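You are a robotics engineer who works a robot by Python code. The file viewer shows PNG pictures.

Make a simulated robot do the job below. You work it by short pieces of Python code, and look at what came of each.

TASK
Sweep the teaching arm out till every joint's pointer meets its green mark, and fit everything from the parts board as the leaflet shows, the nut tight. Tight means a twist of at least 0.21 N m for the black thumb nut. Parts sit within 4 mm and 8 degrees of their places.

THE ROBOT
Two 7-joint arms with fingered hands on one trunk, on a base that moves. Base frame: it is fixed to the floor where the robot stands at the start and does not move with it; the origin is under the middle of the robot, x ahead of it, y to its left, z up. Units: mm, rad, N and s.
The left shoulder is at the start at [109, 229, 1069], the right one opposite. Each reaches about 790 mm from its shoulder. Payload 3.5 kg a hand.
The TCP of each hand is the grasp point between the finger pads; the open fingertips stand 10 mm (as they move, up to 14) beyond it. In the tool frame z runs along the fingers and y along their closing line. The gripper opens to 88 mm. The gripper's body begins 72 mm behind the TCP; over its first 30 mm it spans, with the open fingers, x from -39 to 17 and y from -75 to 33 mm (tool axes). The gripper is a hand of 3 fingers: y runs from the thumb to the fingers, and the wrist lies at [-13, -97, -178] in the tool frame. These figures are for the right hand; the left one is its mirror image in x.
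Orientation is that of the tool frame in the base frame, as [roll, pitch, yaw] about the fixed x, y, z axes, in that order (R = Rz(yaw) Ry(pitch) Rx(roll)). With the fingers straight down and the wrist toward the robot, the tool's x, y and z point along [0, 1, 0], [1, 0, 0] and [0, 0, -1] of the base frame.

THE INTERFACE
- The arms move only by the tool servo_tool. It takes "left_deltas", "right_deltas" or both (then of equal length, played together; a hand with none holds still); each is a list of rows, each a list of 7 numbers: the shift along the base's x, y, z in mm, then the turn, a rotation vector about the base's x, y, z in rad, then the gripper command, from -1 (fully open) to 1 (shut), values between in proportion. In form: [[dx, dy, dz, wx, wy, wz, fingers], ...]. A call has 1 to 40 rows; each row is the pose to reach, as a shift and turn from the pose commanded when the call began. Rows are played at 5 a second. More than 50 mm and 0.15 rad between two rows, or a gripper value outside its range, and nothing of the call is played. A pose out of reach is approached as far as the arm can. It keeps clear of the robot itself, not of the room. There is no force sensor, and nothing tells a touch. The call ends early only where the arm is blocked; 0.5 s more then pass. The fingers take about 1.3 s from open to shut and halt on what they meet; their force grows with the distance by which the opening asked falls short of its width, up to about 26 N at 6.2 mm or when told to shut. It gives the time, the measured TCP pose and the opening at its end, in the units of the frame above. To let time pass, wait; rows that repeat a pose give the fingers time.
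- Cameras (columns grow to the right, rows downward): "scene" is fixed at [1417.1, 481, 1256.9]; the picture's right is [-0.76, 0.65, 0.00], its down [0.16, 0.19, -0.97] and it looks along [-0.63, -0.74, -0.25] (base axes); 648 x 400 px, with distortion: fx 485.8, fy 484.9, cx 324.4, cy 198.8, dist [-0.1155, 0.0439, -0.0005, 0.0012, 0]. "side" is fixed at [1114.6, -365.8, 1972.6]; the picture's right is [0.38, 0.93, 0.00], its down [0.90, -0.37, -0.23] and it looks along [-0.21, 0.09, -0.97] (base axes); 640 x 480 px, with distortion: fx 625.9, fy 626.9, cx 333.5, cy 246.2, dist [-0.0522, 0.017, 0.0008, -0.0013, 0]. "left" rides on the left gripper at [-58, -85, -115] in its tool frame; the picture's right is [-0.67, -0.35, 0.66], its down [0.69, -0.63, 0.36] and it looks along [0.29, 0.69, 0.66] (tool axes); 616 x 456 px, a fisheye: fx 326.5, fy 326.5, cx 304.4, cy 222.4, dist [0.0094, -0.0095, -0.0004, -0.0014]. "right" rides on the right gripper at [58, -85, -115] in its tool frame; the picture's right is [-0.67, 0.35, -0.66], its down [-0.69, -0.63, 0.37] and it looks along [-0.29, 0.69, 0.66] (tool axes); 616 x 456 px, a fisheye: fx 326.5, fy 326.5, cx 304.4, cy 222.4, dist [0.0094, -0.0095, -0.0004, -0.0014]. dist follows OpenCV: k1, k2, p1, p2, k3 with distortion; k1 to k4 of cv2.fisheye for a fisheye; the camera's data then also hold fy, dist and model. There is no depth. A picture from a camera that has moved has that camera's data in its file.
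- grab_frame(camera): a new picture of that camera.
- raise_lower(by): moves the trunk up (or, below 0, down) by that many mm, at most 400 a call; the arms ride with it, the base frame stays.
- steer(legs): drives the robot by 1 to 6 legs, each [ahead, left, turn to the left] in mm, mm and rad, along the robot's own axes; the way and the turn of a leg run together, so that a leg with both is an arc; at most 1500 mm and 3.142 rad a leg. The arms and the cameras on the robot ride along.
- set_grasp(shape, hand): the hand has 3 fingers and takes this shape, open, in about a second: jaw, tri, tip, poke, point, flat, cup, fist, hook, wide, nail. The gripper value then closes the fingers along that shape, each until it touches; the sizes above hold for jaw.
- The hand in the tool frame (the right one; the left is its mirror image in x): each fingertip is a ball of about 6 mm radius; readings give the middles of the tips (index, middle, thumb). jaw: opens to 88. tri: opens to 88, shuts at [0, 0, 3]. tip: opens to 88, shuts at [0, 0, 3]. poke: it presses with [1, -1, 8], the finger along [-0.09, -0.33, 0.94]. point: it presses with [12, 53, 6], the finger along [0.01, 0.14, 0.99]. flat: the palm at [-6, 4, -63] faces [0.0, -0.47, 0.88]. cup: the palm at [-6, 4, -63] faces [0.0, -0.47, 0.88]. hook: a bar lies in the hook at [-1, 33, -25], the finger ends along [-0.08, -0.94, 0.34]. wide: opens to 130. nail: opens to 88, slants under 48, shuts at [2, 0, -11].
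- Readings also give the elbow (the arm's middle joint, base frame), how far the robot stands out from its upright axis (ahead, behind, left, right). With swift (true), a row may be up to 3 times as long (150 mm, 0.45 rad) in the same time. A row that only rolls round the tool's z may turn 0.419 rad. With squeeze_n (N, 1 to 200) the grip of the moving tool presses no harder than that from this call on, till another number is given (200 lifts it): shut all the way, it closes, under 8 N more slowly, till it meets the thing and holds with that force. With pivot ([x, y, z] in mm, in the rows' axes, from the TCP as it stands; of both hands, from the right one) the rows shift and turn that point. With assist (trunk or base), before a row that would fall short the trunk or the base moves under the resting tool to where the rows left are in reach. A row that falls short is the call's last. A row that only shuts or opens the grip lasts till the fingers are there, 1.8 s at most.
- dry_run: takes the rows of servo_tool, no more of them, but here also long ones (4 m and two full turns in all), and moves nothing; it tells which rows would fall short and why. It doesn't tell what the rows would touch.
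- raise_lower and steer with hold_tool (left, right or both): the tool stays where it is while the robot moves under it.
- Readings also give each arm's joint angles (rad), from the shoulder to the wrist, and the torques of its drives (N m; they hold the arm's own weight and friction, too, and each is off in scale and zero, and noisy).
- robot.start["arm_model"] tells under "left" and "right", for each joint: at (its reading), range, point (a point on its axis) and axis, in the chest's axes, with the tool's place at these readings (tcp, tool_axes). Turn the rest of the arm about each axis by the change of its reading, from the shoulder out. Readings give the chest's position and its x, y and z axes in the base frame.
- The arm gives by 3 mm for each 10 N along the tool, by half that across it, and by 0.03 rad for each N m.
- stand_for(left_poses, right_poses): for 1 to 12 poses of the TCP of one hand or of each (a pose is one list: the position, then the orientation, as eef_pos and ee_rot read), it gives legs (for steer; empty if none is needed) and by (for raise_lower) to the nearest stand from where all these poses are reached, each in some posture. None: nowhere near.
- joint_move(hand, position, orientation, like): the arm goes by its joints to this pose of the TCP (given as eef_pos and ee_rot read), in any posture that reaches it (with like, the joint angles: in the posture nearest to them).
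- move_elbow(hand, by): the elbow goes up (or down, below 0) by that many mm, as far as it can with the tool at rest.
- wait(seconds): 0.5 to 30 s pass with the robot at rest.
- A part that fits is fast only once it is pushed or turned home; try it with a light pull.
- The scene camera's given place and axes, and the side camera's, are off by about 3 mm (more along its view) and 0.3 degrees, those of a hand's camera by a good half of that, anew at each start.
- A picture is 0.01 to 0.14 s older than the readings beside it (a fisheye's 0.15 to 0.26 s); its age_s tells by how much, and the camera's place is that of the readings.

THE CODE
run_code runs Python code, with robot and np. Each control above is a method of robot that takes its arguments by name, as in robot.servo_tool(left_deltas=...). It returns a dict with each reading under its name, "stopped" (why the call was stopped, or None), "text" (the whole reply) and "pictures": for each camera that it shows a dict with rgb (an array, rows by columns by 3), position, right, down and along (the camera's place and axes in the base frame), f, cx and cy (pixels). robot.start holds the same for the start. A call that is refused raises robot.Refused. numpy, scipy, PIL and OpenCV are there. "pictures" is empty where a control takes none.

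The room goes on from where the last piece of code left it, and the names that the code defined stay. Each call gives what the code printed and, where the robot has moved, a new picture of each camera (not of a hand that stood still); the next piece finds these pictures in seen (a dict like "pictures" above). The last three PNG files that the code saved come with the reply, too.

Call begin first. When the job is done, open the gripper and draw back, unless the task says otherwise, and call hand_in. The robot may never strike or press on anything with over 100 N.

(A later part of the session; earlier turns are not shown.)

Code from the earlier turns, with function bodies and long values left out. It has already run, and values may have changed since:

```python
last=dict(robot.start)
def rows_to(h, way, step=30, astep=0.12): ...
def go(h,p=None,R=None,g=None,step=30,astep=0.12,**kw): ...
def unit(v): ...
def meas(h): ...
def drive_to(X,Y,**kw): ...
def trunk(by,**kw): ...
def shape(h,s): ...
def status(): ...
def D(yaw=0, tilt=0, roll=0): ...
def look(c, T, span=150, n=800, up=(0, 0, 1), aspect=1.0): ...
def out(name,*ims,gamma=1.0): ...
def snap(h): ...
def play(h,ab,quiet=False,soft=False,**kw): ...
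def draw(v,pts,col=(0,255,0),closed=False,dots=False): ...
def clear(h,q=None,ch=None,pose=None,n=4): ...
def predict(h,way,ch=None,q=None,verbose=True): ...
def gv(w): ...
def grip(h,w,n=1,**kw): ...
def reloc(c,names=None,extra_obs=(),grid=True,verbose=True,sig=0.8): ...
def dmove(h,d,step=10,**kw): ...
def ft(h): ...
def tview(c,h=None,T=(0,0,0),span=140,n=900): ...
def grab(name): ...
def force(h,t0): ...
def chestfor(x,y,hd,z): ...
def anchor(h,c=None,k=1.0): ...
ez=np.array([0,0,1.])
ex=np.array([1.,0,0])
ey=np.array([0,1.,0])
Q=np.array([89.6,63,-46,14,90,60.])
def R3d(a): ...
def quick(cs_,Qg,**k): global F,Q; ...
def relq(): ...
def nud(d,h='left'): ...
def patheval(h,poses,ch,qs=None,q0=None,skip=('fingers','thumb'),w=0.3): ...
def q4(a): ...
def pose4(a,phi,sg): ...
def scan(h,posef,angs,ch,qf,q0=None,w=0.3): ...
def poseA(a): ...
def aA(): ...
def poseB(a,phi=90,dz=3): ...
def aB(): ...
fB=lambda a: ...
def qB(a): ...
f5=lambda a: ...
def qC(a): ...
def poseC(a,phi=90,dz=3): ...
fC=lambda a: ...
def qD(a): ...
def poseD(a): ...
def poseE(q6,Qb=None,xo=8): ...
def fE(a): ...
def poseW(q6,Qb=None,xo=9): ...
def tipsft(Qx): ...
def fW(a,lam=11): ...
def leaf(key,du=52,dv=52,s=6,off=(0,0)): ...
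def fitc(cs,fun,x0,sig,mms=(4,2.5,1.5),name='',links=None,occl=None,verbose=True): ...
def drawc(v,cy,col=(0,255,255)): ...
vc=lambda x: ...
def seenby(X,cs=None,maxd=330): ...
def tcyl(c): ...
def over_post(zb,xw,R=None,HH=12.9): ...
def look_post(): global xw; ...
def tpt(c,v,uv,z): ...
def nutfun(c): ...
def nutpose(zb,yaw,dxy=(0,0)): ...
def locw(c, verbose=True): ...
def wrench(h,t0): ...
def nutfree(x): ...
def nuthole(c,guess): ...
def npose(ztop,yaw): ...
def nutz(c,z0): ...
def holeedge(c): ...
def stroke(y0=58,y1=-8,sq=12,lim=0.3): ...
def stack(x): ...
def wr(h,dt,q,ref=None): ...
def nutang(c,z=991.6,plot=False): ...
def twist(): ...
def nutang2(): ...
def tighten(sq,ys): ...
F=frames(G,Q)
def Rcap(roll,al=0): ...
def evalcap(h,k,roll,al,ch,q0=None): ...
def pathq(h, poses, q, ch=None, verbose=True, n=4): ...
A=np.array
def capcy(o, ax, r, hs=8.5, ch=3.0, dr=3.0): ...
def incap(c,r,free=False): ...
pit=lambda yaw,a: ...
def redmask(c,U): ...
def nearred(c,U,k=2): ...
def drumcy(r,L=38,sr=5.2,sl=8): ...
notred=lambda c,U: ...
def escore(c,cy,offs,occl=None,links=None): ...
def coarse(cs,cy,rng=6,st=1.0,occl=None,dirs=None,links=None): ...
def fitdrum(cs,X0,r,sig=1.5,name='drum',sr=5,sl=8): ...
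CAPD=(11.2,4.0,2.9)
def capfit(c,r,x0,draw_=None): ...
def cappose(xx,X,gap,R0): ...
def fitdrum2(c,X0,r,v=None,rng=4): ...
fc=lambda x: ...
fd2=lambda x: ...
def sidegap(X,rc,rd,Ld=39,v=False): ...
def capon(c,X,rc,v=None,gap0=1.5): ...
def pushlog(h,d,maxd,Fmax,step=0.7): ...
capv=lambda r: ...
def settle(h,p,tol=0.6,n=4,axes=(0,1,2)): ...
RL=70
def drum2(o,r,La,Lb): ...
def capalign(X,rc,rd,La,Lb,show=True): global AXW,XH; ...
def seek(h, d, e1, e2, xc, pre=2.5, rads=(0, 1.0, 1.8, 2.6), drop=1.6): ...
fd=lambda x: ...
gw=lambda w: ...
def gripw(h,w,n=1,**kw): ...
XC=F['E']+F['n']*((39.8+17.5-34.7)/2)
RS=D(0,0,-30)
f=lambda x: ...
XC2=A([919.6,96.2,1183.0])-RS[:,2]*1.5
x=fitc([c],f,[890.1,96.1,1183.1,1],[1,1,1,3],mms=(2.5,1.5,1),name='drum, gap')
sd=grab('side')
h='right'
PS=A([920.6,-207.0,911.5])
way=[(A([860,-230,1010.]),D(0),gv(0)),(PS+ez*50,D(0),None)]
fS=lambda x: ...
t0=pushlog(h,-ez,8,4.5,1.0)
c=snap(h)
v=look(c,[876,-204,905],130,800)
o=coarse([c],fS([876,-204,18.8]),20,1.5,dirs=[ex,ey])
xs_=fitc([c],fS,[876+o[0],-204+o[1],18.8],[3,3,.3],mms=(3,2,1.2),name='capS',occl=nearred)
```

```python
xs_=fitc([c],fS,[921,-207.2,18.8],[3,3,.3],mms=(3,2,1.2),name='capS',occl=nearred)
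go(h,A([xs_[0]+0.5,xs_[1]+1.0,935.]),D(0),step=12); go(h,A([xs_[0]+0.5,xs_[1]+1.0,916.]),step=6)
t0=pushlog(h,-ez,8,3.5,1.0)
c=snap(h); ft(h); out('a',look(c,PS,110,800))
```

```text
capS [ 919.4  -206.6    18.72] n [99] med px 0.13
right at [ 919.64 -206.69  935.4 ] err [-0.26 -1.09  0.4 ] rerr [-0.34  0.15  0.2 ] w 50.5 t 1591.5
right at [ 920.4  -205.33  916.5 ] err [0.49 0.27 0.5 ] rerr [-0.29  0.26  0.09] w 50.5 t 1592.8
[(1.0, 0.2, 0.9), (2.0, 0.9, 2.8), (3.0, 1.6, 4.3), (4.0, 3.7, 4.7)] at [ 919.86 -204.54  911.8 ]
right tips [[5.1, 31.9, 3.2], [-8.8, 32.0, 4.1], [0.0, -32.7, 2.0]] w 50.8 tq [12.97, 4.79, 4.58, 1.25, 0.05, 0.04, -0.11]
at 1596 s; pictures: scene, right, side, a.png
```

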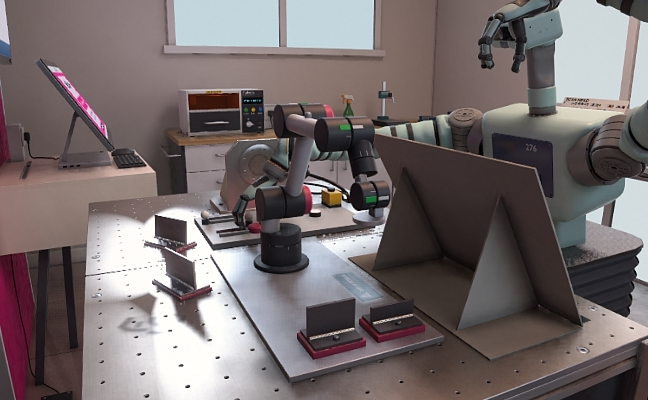

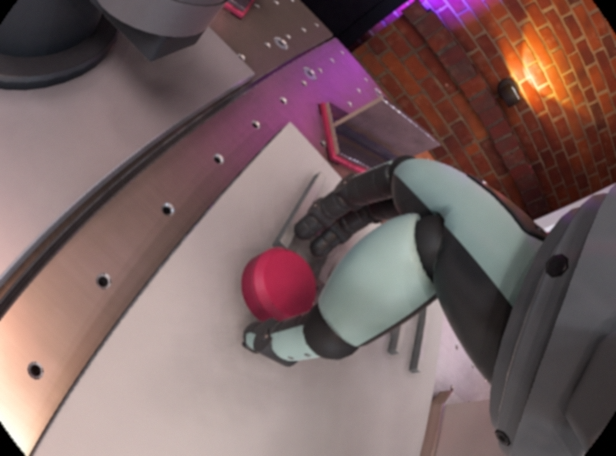

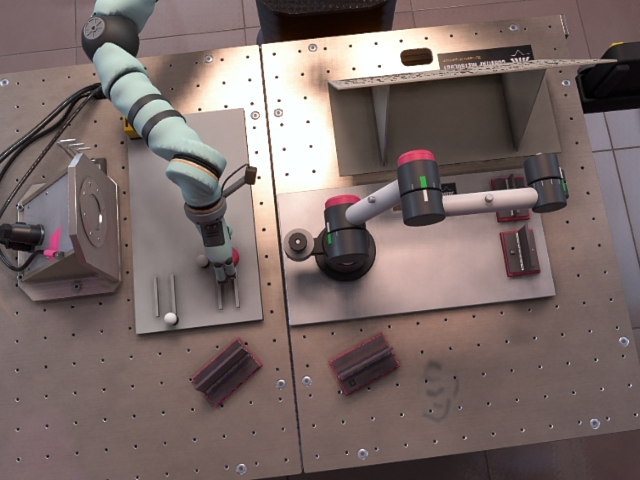

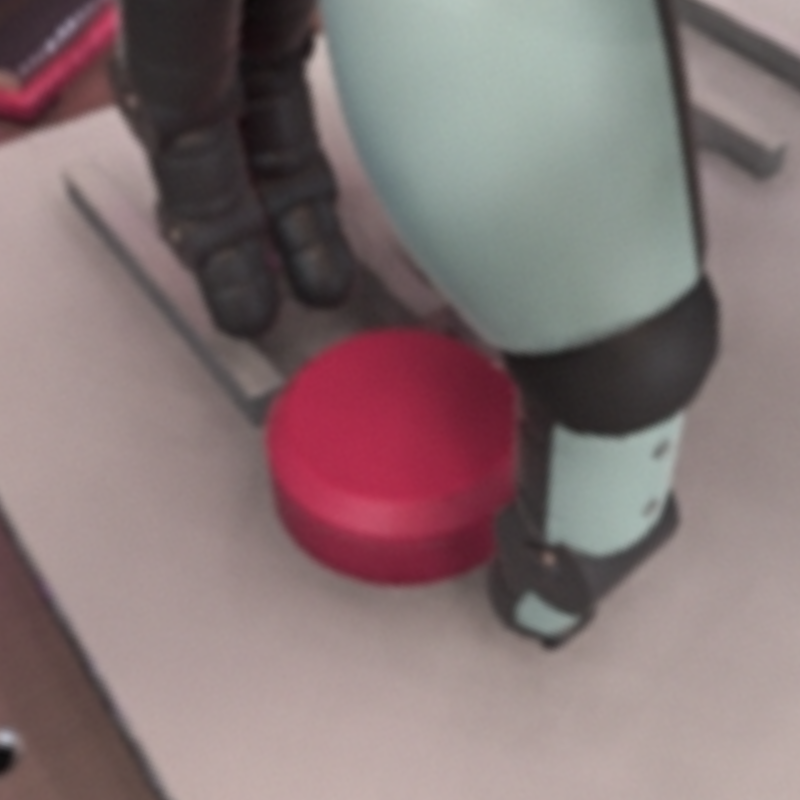

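```python
dmove(h,[0,-2,0.3],quiet=True)
dmove(h,[-18,0,0],step=3,quiet=True); dmove(h,[-36,0,-3],step=4)
dmove(h,[8,0,6],step=4)
c=snap(h); x0=c['tool'][0]+c['tool'][1]@[-2,0,0]; v=look(c,[x0[0],x0[1],905],110,800)
o=coarse([c],fS([x0[0],x0[1],18.8]),8,1.0,dirs=[ex,ey])
xs_=fitc([c],fS,[x0[0]+o[0],x0[1]+o[1],18.8],[3,3,.3],mms=(3,2,1.2),name='capS',occl=nearred); drawc(v,fS(xs_)); out('a',v)
```

```text
right at [ 865.27 -207.82  908.4 ] err [-0.63 -0.22 -0.9 ] rerr [-0.34  0.09  0.09] w 51.1 t 1600.2
right at [ 874.49 -207.69  912.4 ] err [ 0.59 -0.09 -2.9 ] rerr [-0.34  0.15  0.09] w 51.1 t 1601.2
capS [ 873.2  -209.2    18.92] n [98] med px 0.2
at 1602 s; pictures: scene, right, side, a.png
```

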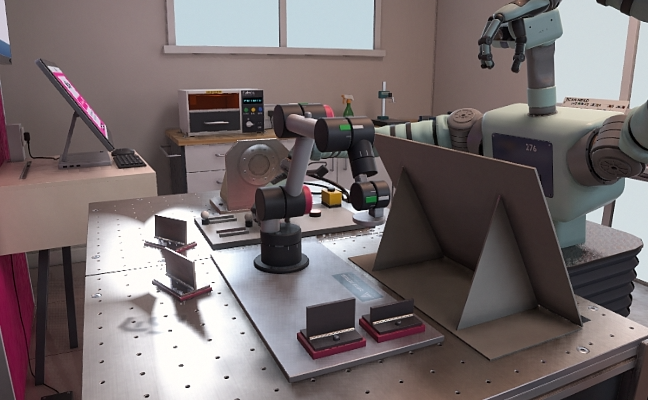

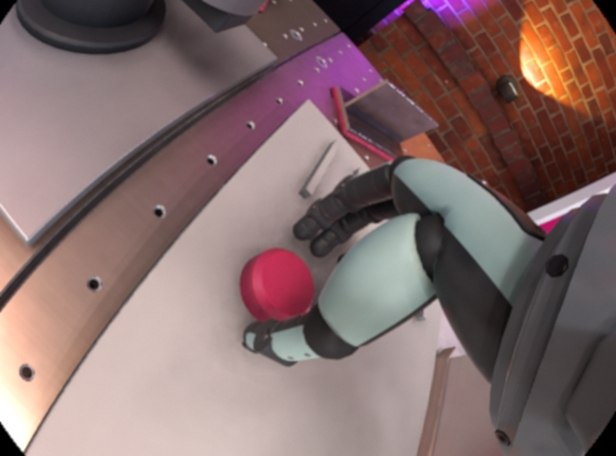

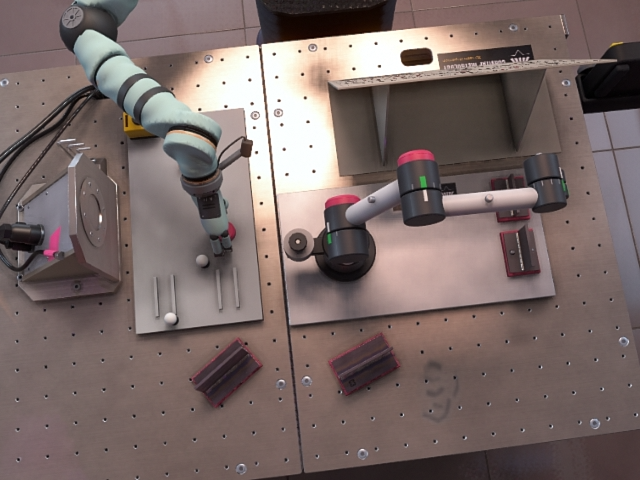

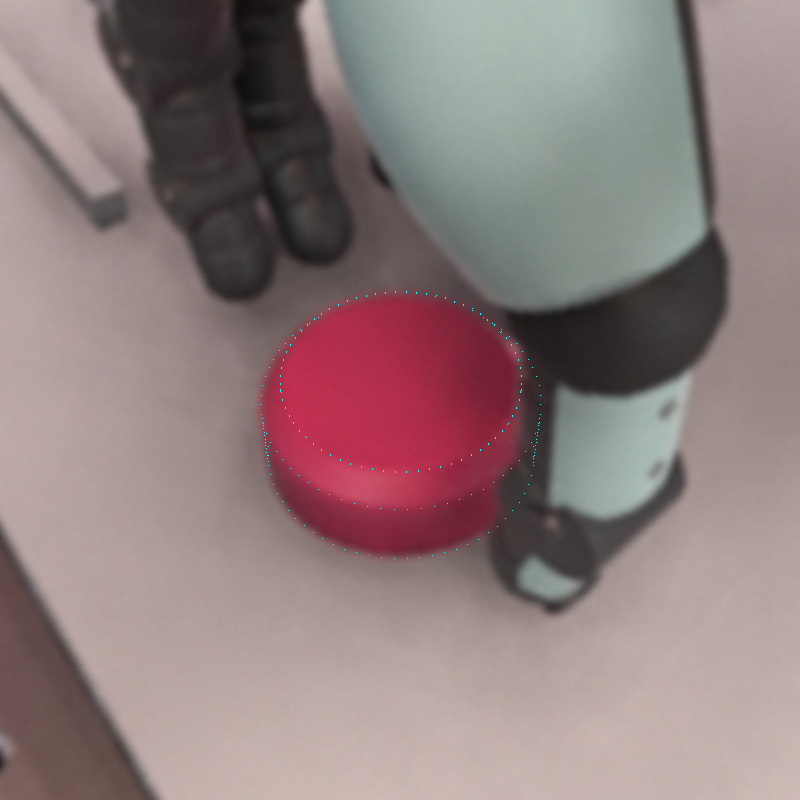

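```python
tg=A([xs_[0]+0.5,xs_[1]+2.2,906.3])
go(h,tg,step=4); settle(h,tg)
grip(h,0,2,squeeze_n=9); ft(h)
cb=snap(h)
dmove(h,[0,0,24],step=6); go(h,A([800,-240,1010.]),D(0,10),step=20)
c=snap(h); ft(h); vs=[]
for cc in (cb,c):
    v=tview(cc,T=(0,0,3),span=70,n=700); XH=capfit(cc,18.8,[-2.5,0,cb['tool'][0][2]-896.3,0,0],v); vs.append(v)
out('a',*vs,gamma=0.7)
XW=F['W']+F['n']*34.7; print(XW)
for y in (32,130,200):
    ch=chestfor(220,y,0,1250); dy=y-32; q=A([1.648, 0.979, -1.346, 1.841, 1.215, -1.215, -1.15])
    for roll in (70,):
        print(y,roll); pathq(h,[(A([830,-80+dy,1235.]),Rcap(roll)),(A([850,250,1235.]),Rcap(roll)),(XW+F['n']*30,Rcap(roll)),(XW+F['n']*10,Rcap(roll))],q,ch)
```

```text
right at [ 874.94 -208.18  905.3 ] err [ 1.24 -1.18 -1.  ] rerr [-0.52  0.15  0.09] w 50.5 t 1602.5
settled [ 873.95 -206.9   907.3 ] cmd [ 873.18 -206.43  907.98]
right at [ 873.83 -206.84  907.3 ] err [ 0.65 -0.41 -0.68] rerr [-0.34  0.21  0.09] w 32.6 t 1605.9
right tips [[4.7, 21.1, 2.9], [-9.3, 22.1, 3.5], [-0.1, -22.5, 1.7]] w 32.6 tq [13.23, 5.93, 6.18, 1.17, -0.22, 0.15, -0.02]
right at [ 872.8  -207.23  930.5 ] err [-0.38 -0.81 -1.48] rerr [-0.34  0.21  0.09] w 32.3 t 1607.9
right at [ 801.04 -239.31 1007.7 ] err [ 1.04  0.69 -2.3 ] rerr [ 0.06  0.23 -0.02] w 31.5 t 1609.6
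right tips [[4.3, 19.7, 3.4], [-8.8, 21.5, 3.8], [0.1, -23.5, 1.9]] w 31.5 tq [10.89, 6.2, 6.38, -0.06, -0.21, 0.0, -0.04]
in hand [-3.39 -1.02 11.26 -0.02 -0.  ] n [55] med px 0.13
in hand [-6.22  2.75 14.91 -0.36  0.06] n [81] med px 0.34
[ 897.23  266.4  1177.45]
32 70
   [ 830.  -80. 1235.] err 0.0 m 0.68 [ 1.7  1.  -1.3  1.8  1.2 -1.2 -1.2] elb [ 516. -354. 1334.] [(70, 'palm', 'leaflet'), (83, 'fingers', 'leaflet'), (122, 'wrist', 'leaflet')]
   [ 850.  250. 1235.] err 51.5 m 0.0 [ 2.  -0.4 -1.2  0.   1.4 -1.  -1.8] elb [ 450.   38. 1302.] [(36, 'fingers', 'tarm'), (48, 'palm', 'leaflet'), (58, 'thumb', 'tarm')]
   [ 867.  267. 1177.] err 60.4 m 0.0 [ 1.9 -0.4 -1.4  0.   1.3 -0.9 -1.6] elb [ 464.   27. 1263.] [(20, 'fingers', 'tarm'), (28, 'palm', 'leaflet'), (34, 'thumb', 'tarm')]
   [ 887.  266. 1177.] err 67.9 m 0.0 [ 1.8 -0.4 -1.5  0.   1.4 -0.9 -1.6] elb [ 466.   25. 1254.] [(20, 'wrist', 'leaflet'), (23, 'palm', 'leaflet'), (24, 'fingers', 'tarm')]
130 70
   [ 830.   18. 1235.] err 0.0 m 0.68 [ 1.7  1.  -1.3  1.8  1.2 -1.2 -1.2] elb [ 516. -256. 1334.] [(42, 'palm', 'leaflet'), (61, 'fingers', 'leaflet'), (62, 'fingers', 'tarm')]
   [ 850.  250. 1235.] err 0.0 m 0.64 [ 1.8  0.2 -1.4  1.1  1.3 -1.3 -1.1] elb [ 554.  -33. 1326.] [(34, 'fingers', 'tarm'), (47, 'palm', 'leaflet'), (61, 'thumb', 'tarm')]
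   [ 867.  267. 1177.] err 0.0 m 0.52 [ 1.8  0.1 -1.4  0.9  1.1 -1.2 -1.2] elb [ 550.   -6. 1290.] [(14, 'fingers', 'tarm'), (19, 'thumb', 'tarm'), (31, 'palm', 'leaflet')]
   [ 887.  266. 1177.] err 0.0 m 0.46 [ 1.8  0.1 -1.4  0.8  1.2 -1.1 -1.3] elb [ 545.   10. 1285.] [(-6, 'fingers', 'tarm'), (-1, 'thumb', 'tarm'), (40, 'palm', 'leaflet')]
200 70
   [ 830.   88. 1235.] err 0.0 m 0.68 [ 1.7  1.  -1.3  1.8  1.2 -1.2 -1.2] elb [ 516. -186. 1334.] [(42, 'palm', 'leaflet'), (46, 'fingers', 'tarm'), (61, 'fingers', 'leaflet')]
   [ 850.  250. 1235.] err 0.0 m 0.73 [ 1.8  0.5 -1.4  1.4  1.2 -1.3 -1.1] elb [ 561.  -36. 1330.] [(34, 'fingers', 'tarm'), (48, 'palm', 'leaflet'), (65, 'thumb', 'tarm')]
   [ 867.  267. 1177.] err 0.0 m 0.77 [ 1.7  0.4 -1.4  1.3  1.1 -1.2 -1.1] elb [ 565.  -13. 1295.] [(14, 'fingers', 'tarm'), (19, 'thumb', 'tarm'), (31, 'palm', 'leaflet')]
   [ 887.  266. 1177.] err 0.0 m 0.74 [ 1.7  0.3 -1.4  1.1  1.1 -1.1 -1.2] elb [ 564.   -2. 1291.] [(-6, 'fingers', 'tarm'), (-1, 'thumb', 'tarm'), (40, 'palm', 'leaflet')]
at 1610 s; pictures: scene, right, side, a.png
```

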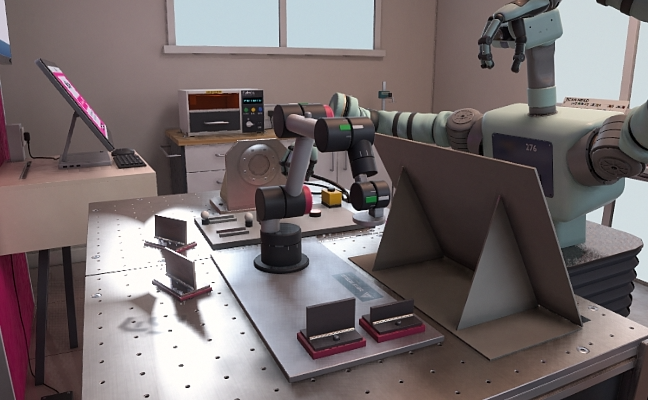

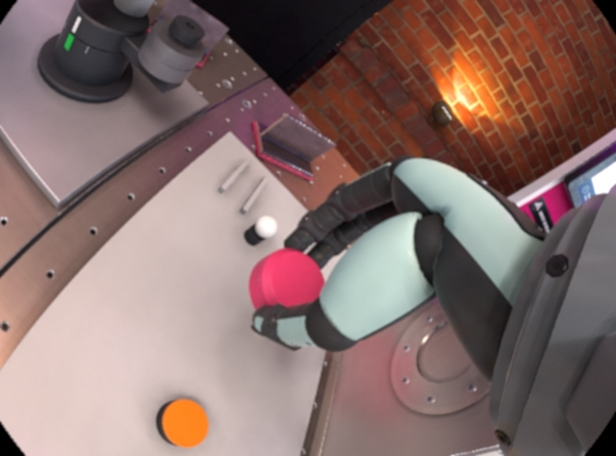

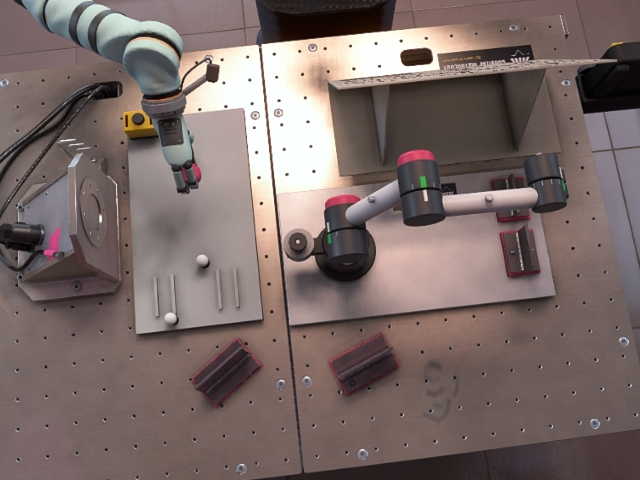

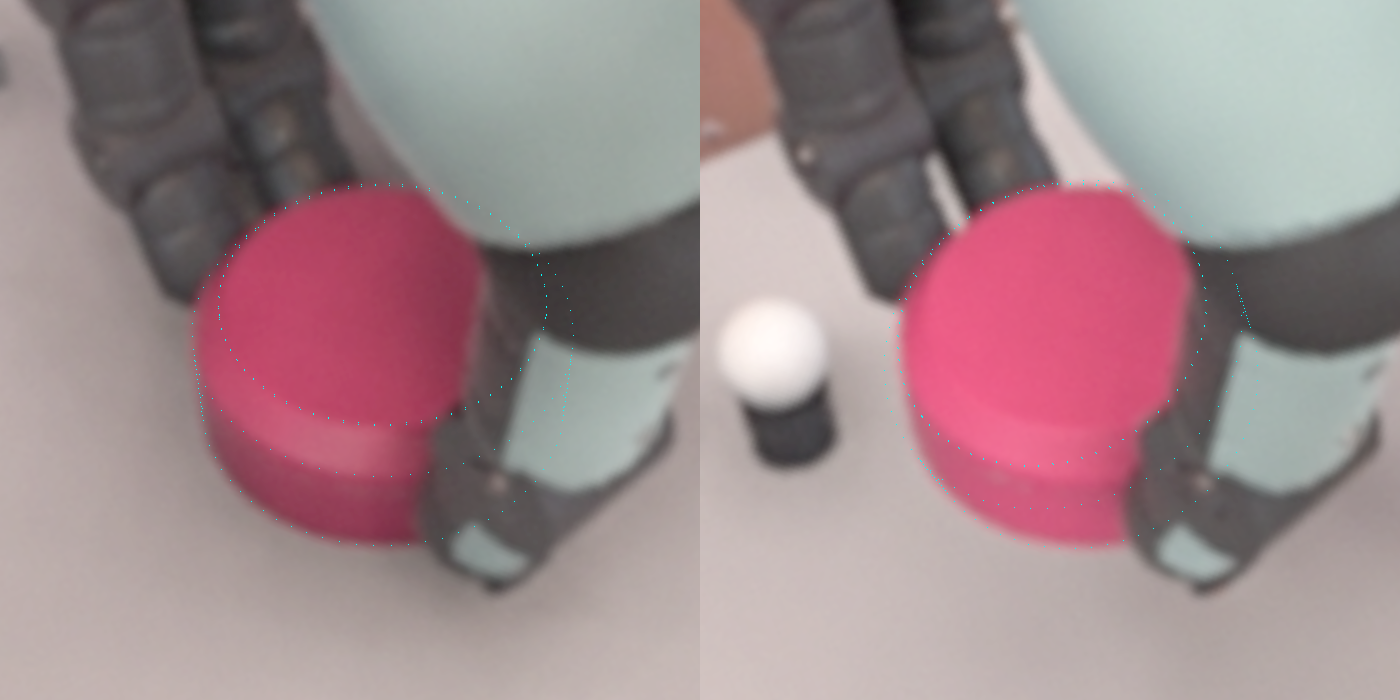

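```python
XH=capfit(cb,18.8,[-3.4,-1,11.2,0,0]); XH=capfit(c,18.8,XH); print(XH)
trunk(145)
way=[(A([800,-190,1160.]),pit(45,25),None),(A([800,-170,1180.]),pit(70,60),None),(A([810,-130,1210.]),Rcap(10),None),(A([820,-80,1265.]),Rcap(RL),None)]
play(h,rows_to(h,way,25,0.1)); print(last[h+'_joint angles'],clear(h))
drive_to(220,165); status()
```

```text
in hand [-3.36 -1.1  11.22 -0.02 -0.  ] n [57] med px 0.17
in hand [-4.19 -1.26 11.24 -0.05 -0.01] n [56] med px 0.19
[-4.19 -1.26 11.24 -0.05 -0.01]
chest [ 207.66   30.94 1250.7 ] [-328.0, 127.0]
right at [ 820.35  -79.62 1268.1 ] err [0.35 0.38 3.1 ] rerr [0.17 0.06 0.09] w 30.7 t 1620.7
[1.672, 1.004, -1.243, 1.854, 1.344, -1.314, -1.197] [(99, 'palm', 'leaflet'), (105, 'fingers', 'leaflet'), (155, 'fingers', 'tarm'), (160, 'wrist', 'leaflet')]
base [222.53 164.62  -0.09]
left [ 639.35  382.69 1419.2 ] w 49.3 jaw elbow [ 395.54  606.9  1449.5 ] q [2.234, 1.4, -1.274, 1.824, 2.353, -1.96, 1.592]
right [ 820.4    56.08 1269.  ] w 30.7 jaw elbow [ 511.91 -225.13 1340.1 ] q [1.672, 1.004, -1.243, 1.85, 1.346, -1.314, -1.197]
base [222.53 164.62  -0.09] chest [ 207.41  169.16 1250.2 ] [-326.0, 129.0]
at 1623 s; pictures: scene, right, left, side
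```

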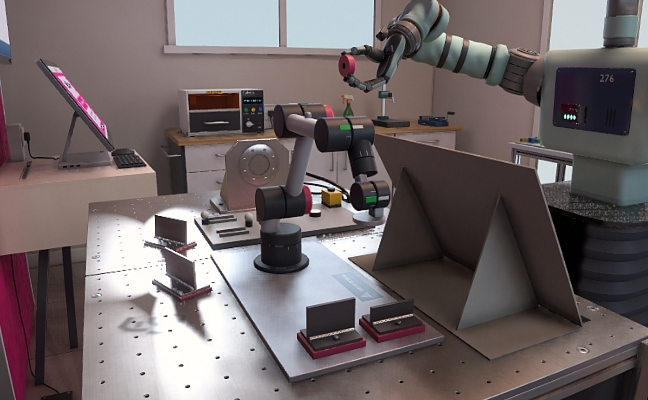

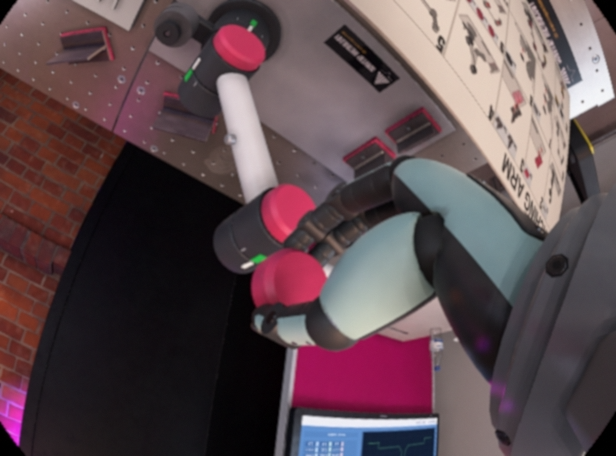

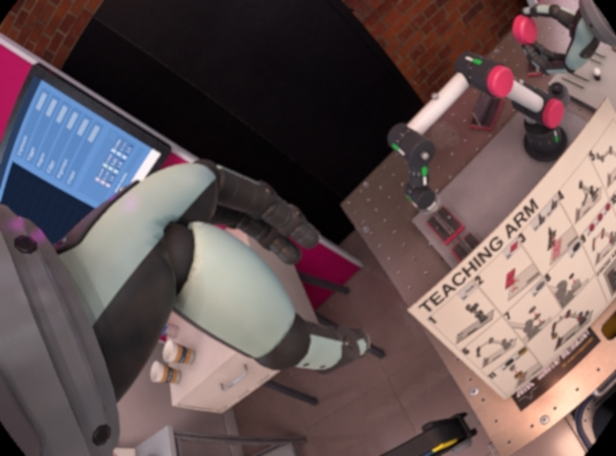

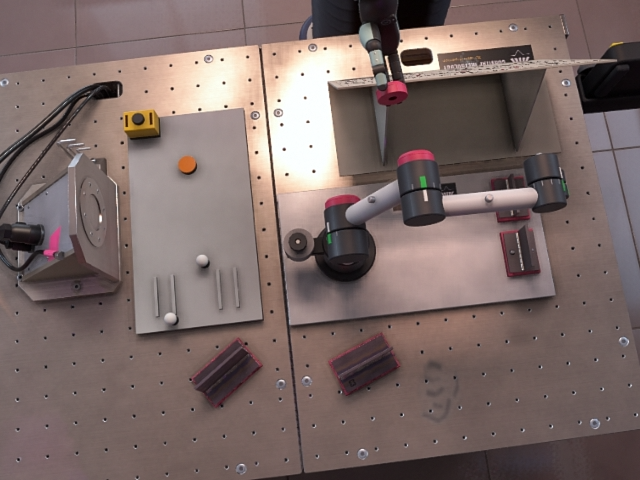

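```python
go(h,A([848,270,1245.]),Rcap(RL),step=20); c2=snap(h); print(clear(h))
xd=fitdrum([c2],XW,22.0,sig=1.0); d=unit(xd-c2['position']); Xp=xd+d*(XW[0]-xd[0])/d[0]; print('on plane',Xp,'dir',d)
v0=look(c2,XW,80,600); drawc(v0,drumcy(22,sr=5)(xd))
XH=capfit(c2,18.8,XH); anchor(h,c2)
XW2=(xd+Xp)/2
p,R=cappose(XH,XW2,19,Rcap(RL))
play(h,rows_to(h,[(p+[0,0,40],R,None),(p,R,None)],10,0.05)); print(clear(h))
def capalign2(X,rc,rd,La,Lb,hole0=None,show=True):
    global XH
    c=snap(h); v=look(c,X+F['n']*8,100,620)
    XH=capfit(c,rc,XH,v); hole=c['tool'][0]+c['tool'][1]@XH[:3]; ax=c['tool'][1]@unit(A([XH[3],XH[4],1]))
    cs=[grab('side'),grab('scene')]
    fd=lambda x:drum2(A(x[:3]),rd,La,Lb); o=coarse(cs,fd(X),3,1.0,dirs=[ex,ey,ez]); xd=fitc(cs,fd,X+o,2,mms=(2.5,2,2),name='drum',occl=notred)
    fc=lambda x:capcy(A(x[:3]),unit(A([1,x[3],x[4]])),x[5],*CAPD); x0=A([*hole,ax[1],ax[2],rc]); o=coarse(cs,fc(x0),6,1.0,dirs=[ex,ey,ez],occl=nearred); x0[:3]+=o
    xc=fitc(cs,fc,x0,[2,2,2,.05,.05,.4],mms=(2.5,2,2),name='cap',occl=nearred)
    vs=[v]
    for cc in cs:
        vv=look(cc,X+F['n']*3,100,620); drawc(vv,fd(xd),(0,255,0)); drawc(vv,fc(xc)); draw(vv,xc[None,:3],(255,255,0),dots=True); vs.append(vv)
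    print('hand hole',hole,'ax',ax,'drum-cap',xd-xc[:3]); out('a',*vs,gamma=0.8)
    return xd-xc[:3]
off=capalign2(XW,18.8,22.0,34.7,34.0); out('b',v0,gamma=0.7)
```

```text
right at [ 846.71  267.88 1245.1 ] err [-1.29 -2.12  0.1 ] rerr [0.11 0.12 0.05] w 29.3 t 1625.3
[(46, 'fingers', 'tarm'), (63, 'palm', 'leaflet'), (76, 'thumb', 'tarm'), (84, 'fingers', 'leaflet')]
drum [ 896.59  265.24 1178.14] n [105] med px 0.31
on plane [ 897.23  265.55 1177.63] dir [ 0.73  0.36 -0.58]
in hand [-5.67  0.55 11.22 -0.06  0.03] n [65] med px 0.22
right at [ 867.75  260.46 1176.1 ] err [ 1.38 -0.26 -0.21] rerr [-0.13  0.12  0.06] w 30.3 t 1628.3
[(16, 'fingers', 'tarm'), (23, 'thumb', 'tarm'), (28, 'palm', 'leaflet'), (41, 'wrist', 'leaflet')]
in hand [-5.38  0.84 11.2  -0.    0.08] n [67] med px 0.19
drum [ 896.52  266.47 1177.04] n [98, 92] med px 0.36
cap [ 878.28  264.59 1178.64   -0.02   -0.03   18.83] n [96, 72] med px 0.26
hand hole [ 879.75  263.91 1177.33] ax [ 1.   -0.03 -0.06] drum-cap [18.24  1.88 -1.6 ]
at 1629 s; pictures: scene, right, side, a.png, b.png
```

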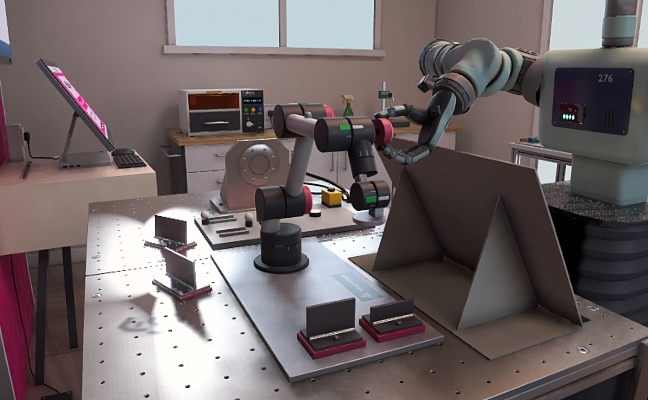

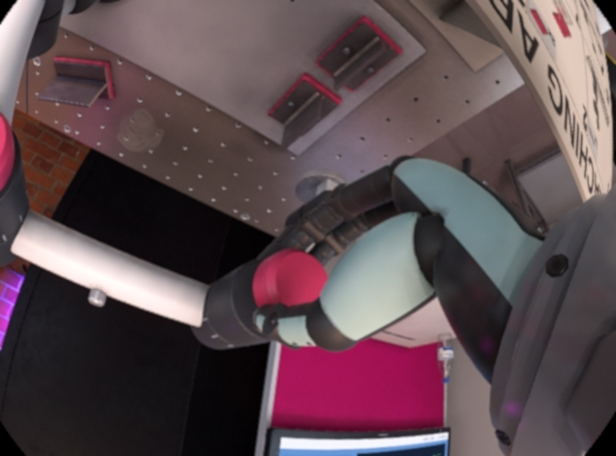

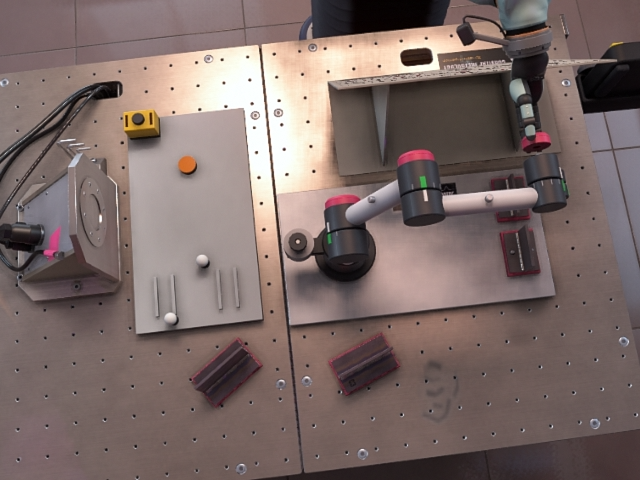

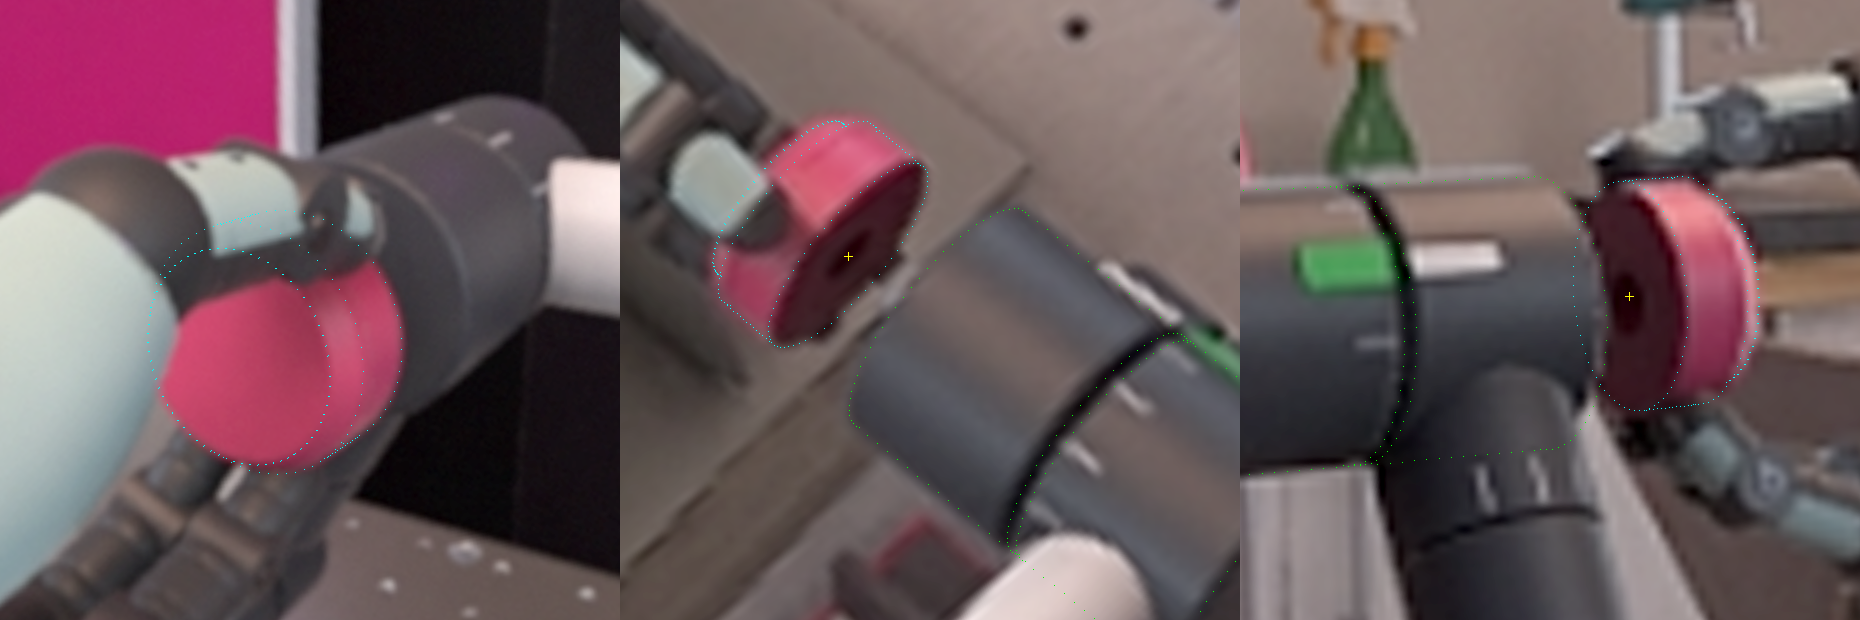

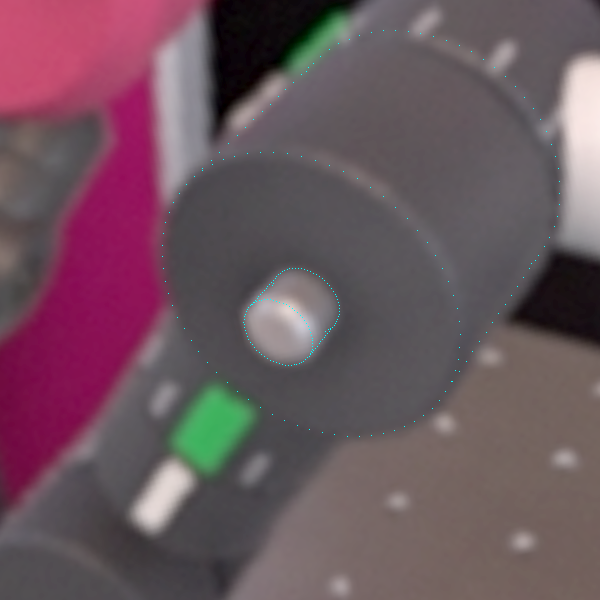

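```python
dmove(h,[6,1.8,-1.3],step=2)
off=capalign2(XW,18.8,22.0,34.7,34.0)
```

```text
right at [ 872.14  261.09 1175.  ] err [-0.23 -1.43 -0.01] rerr [-0.08  0.12  0.  ] w 29.6 t 1629.9
in hand [-5.05  0.72 11.18 -0.    0.08] n [65] med px 0.2
drum [ 896.54  266.45 1177.08] n [97, 97] med px 0.37
cap [ 883.72  266.67 1177.37   -0.03   -0.03   18.73] n [92, 64] med px 0.23
hand hole [ 883.82  265.29 1176.13] ax [ 1.   -0.04 -0.06] drum-cap [12.82 -0.21 -0.29]
at 1630 s; pictures: scene, right, side, a.png
```

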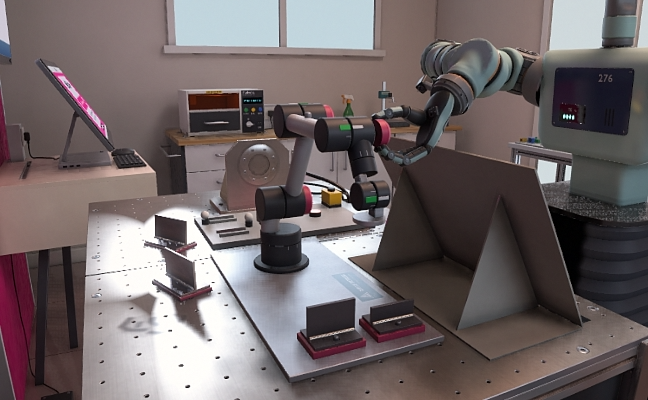

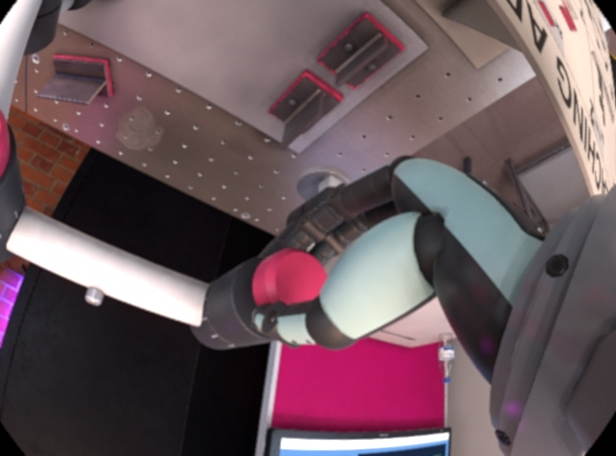

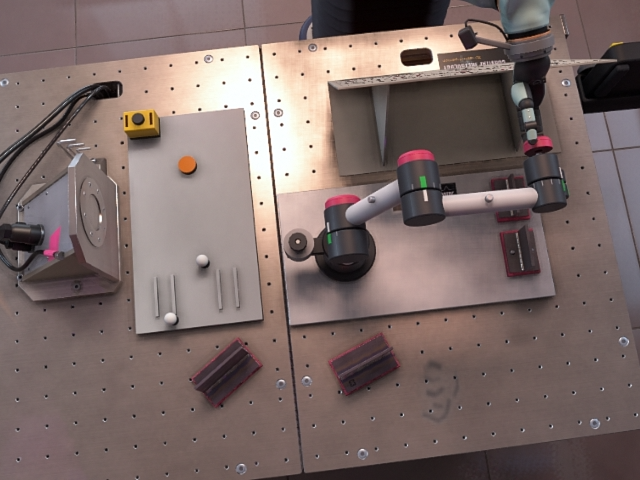

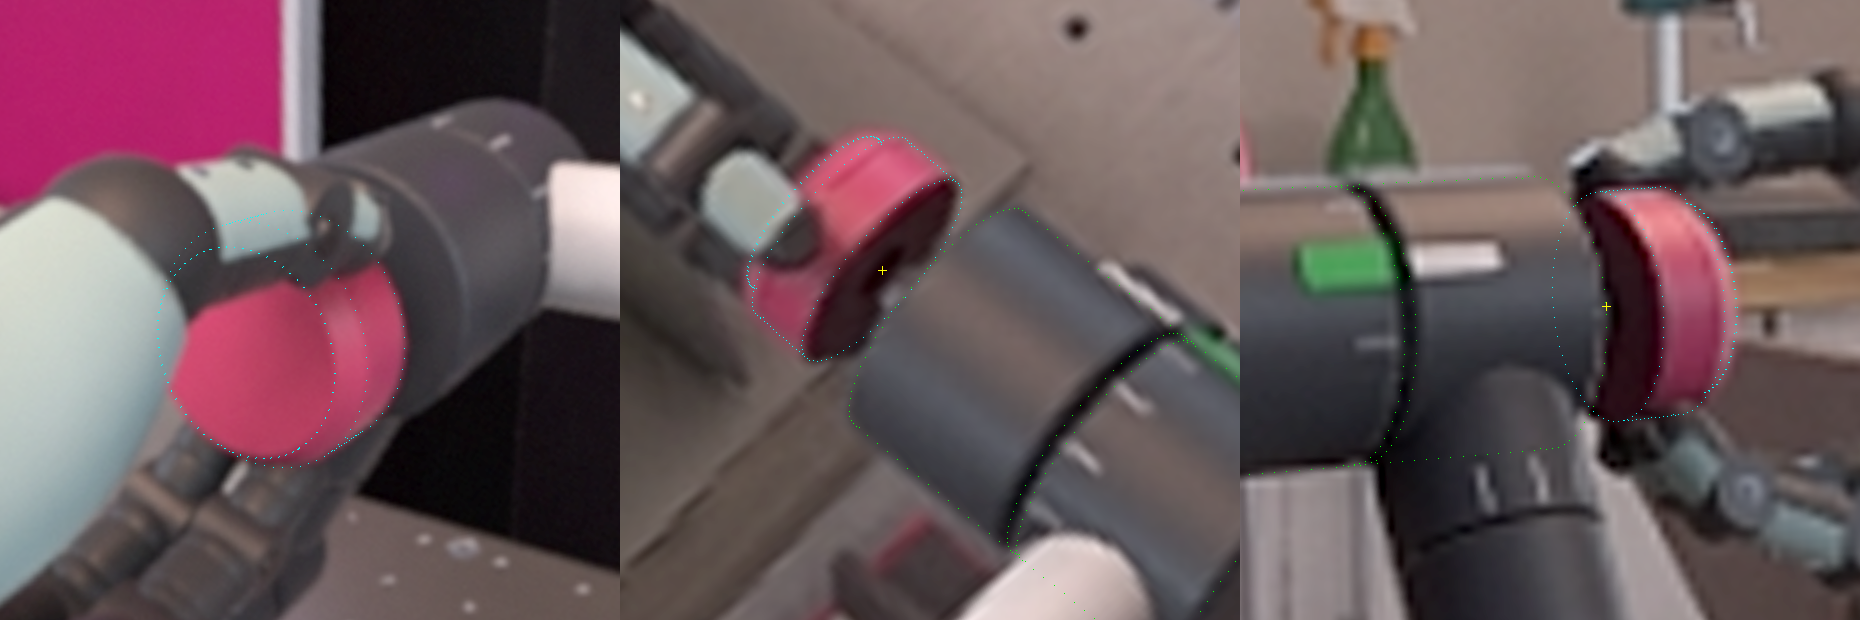

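```python
t0=pushlog(h,-F['n'],11,4.6,1.0)
off=capalign2(XW,18.8,22.0,34.7,34.0)
```

```text
[(1.0, -1.0, 1.8), (2.0, 0.5, 2.4), (3.0, -0.7, 3.4), (4.0, 0.3, 5.3), (5.0, -0.9, 6.2), (6.0, 0.8, 6.6), (7.0, 2.0, 6.0), (8.0, 1.7, 7.9), (9.0, 2.1, 8.6), (10.0, 5.4, 9.0)] at [ 881.11  260.62 1173.4 ]
in hand [-6.14  1.72 11.15 -0.05  0.05] n [64] med px 0.19
drum [ 896.76  266.52 1176.96] n [97, 92] med px 0.34
cap [ 889.81  265.98 1177.83   -0.      0.02   18.61] n [84, 64] med px 0.24
hand hole [ 892.9   266.31 1175.19] ax [ 1.    0.   -0.02] drum-cap [ 6.96  0.54 -0.87]
at 1635 s; pictures: scene, right, side, a.png
```

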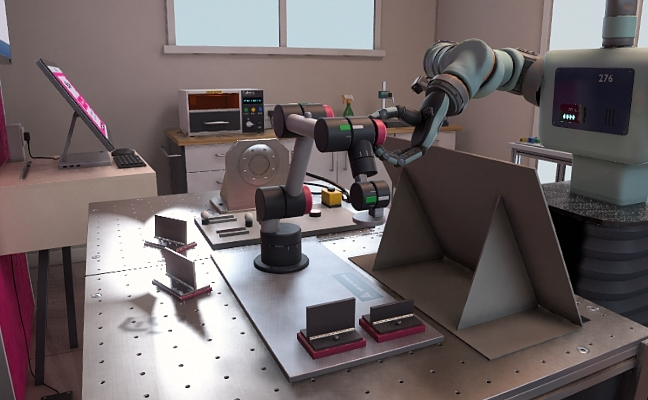

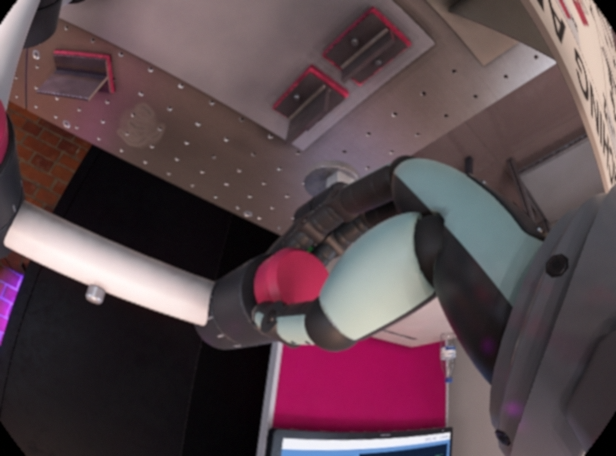

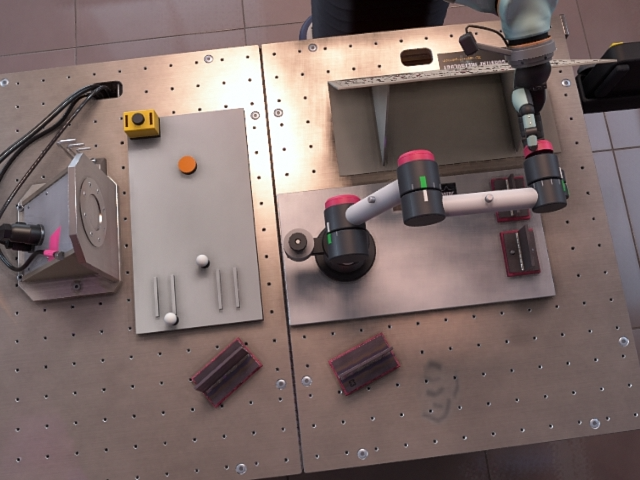

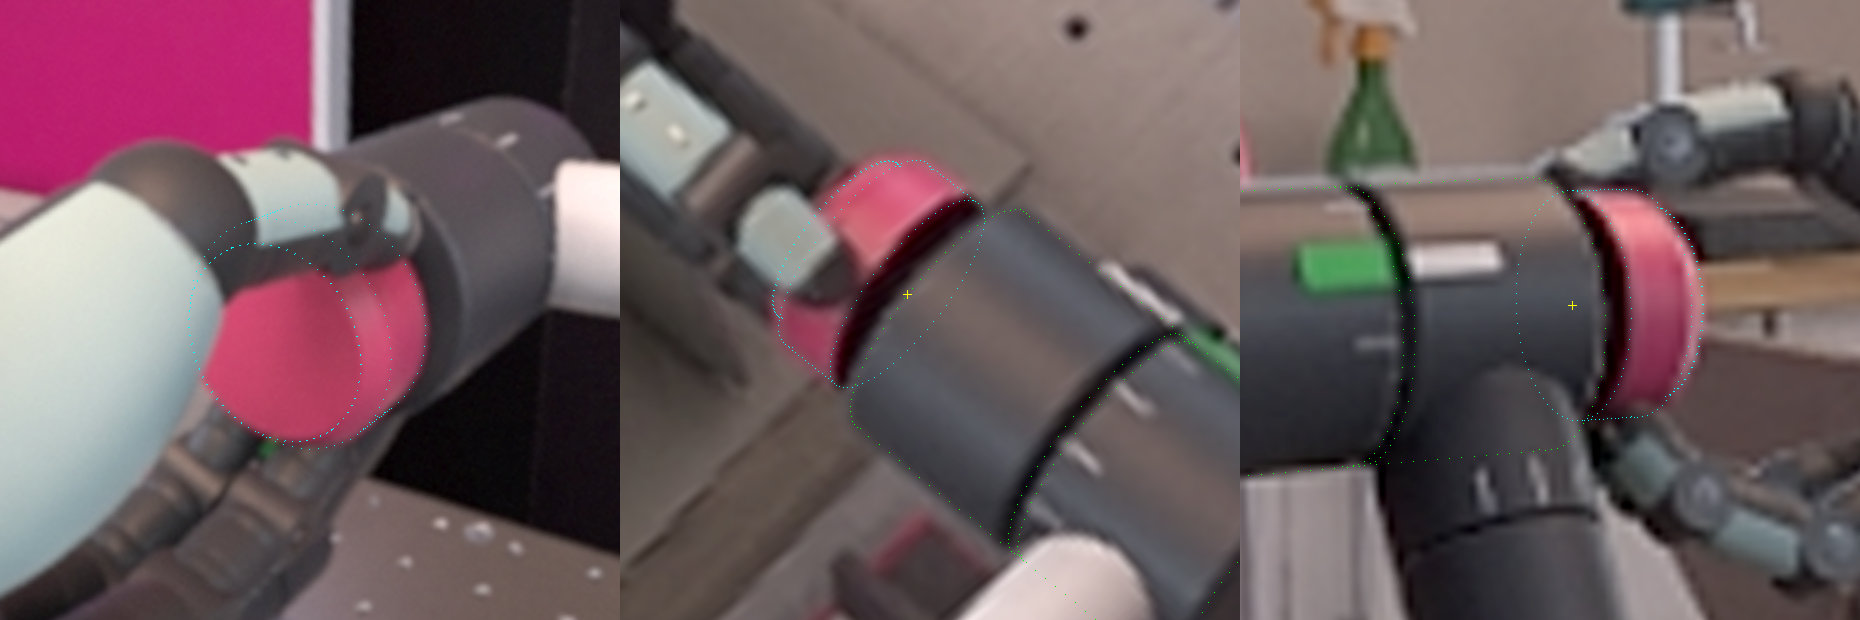

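```python
def gapW(show=False):
    cs=[grab('side'),grab('scene')]
    f=lambda x:drum2(A(x[:3]),22.0,34.7,34.0)+capcy(A(x[:3])+F['n']*x[3],-F['n'],18.7,*CAPD)
    x=fitc(cs,f,GW,[2,2,2,3],mms=(3,2.5,2),verbose=False); GW[:]=x
    if show:
        vs=[]
        for cc in cs:
            vv=look(cc,XW,100,620); drawc(vv,f(x)); vs.append(vv)
        out('a',*vs,gamma=0.8)
    return x.round(1)
GW=A([896.7,266.5,1177,6.5]); print(gapW())
dmove(h,[0,0,0.6],quiet=True)
for i in range(5):
    dmove(h,-F['n']*0.9,quiet=True); f_=force(h,t0); g=gapW(); print(f_.round(1),meas(h)[0],g)
    if g[0]>897.8 or g[3]<4.2: break
gapW(True)
```

```text
[ 896.7  266.2 1177.3    6.8]
[-1.2 -0.5  0.8] [ 885.7   261.31 1175.5 ] [ 896.7  266.4 1177.4    3.5]
at 1636 s; pictures: scene, right, side, a.png
```

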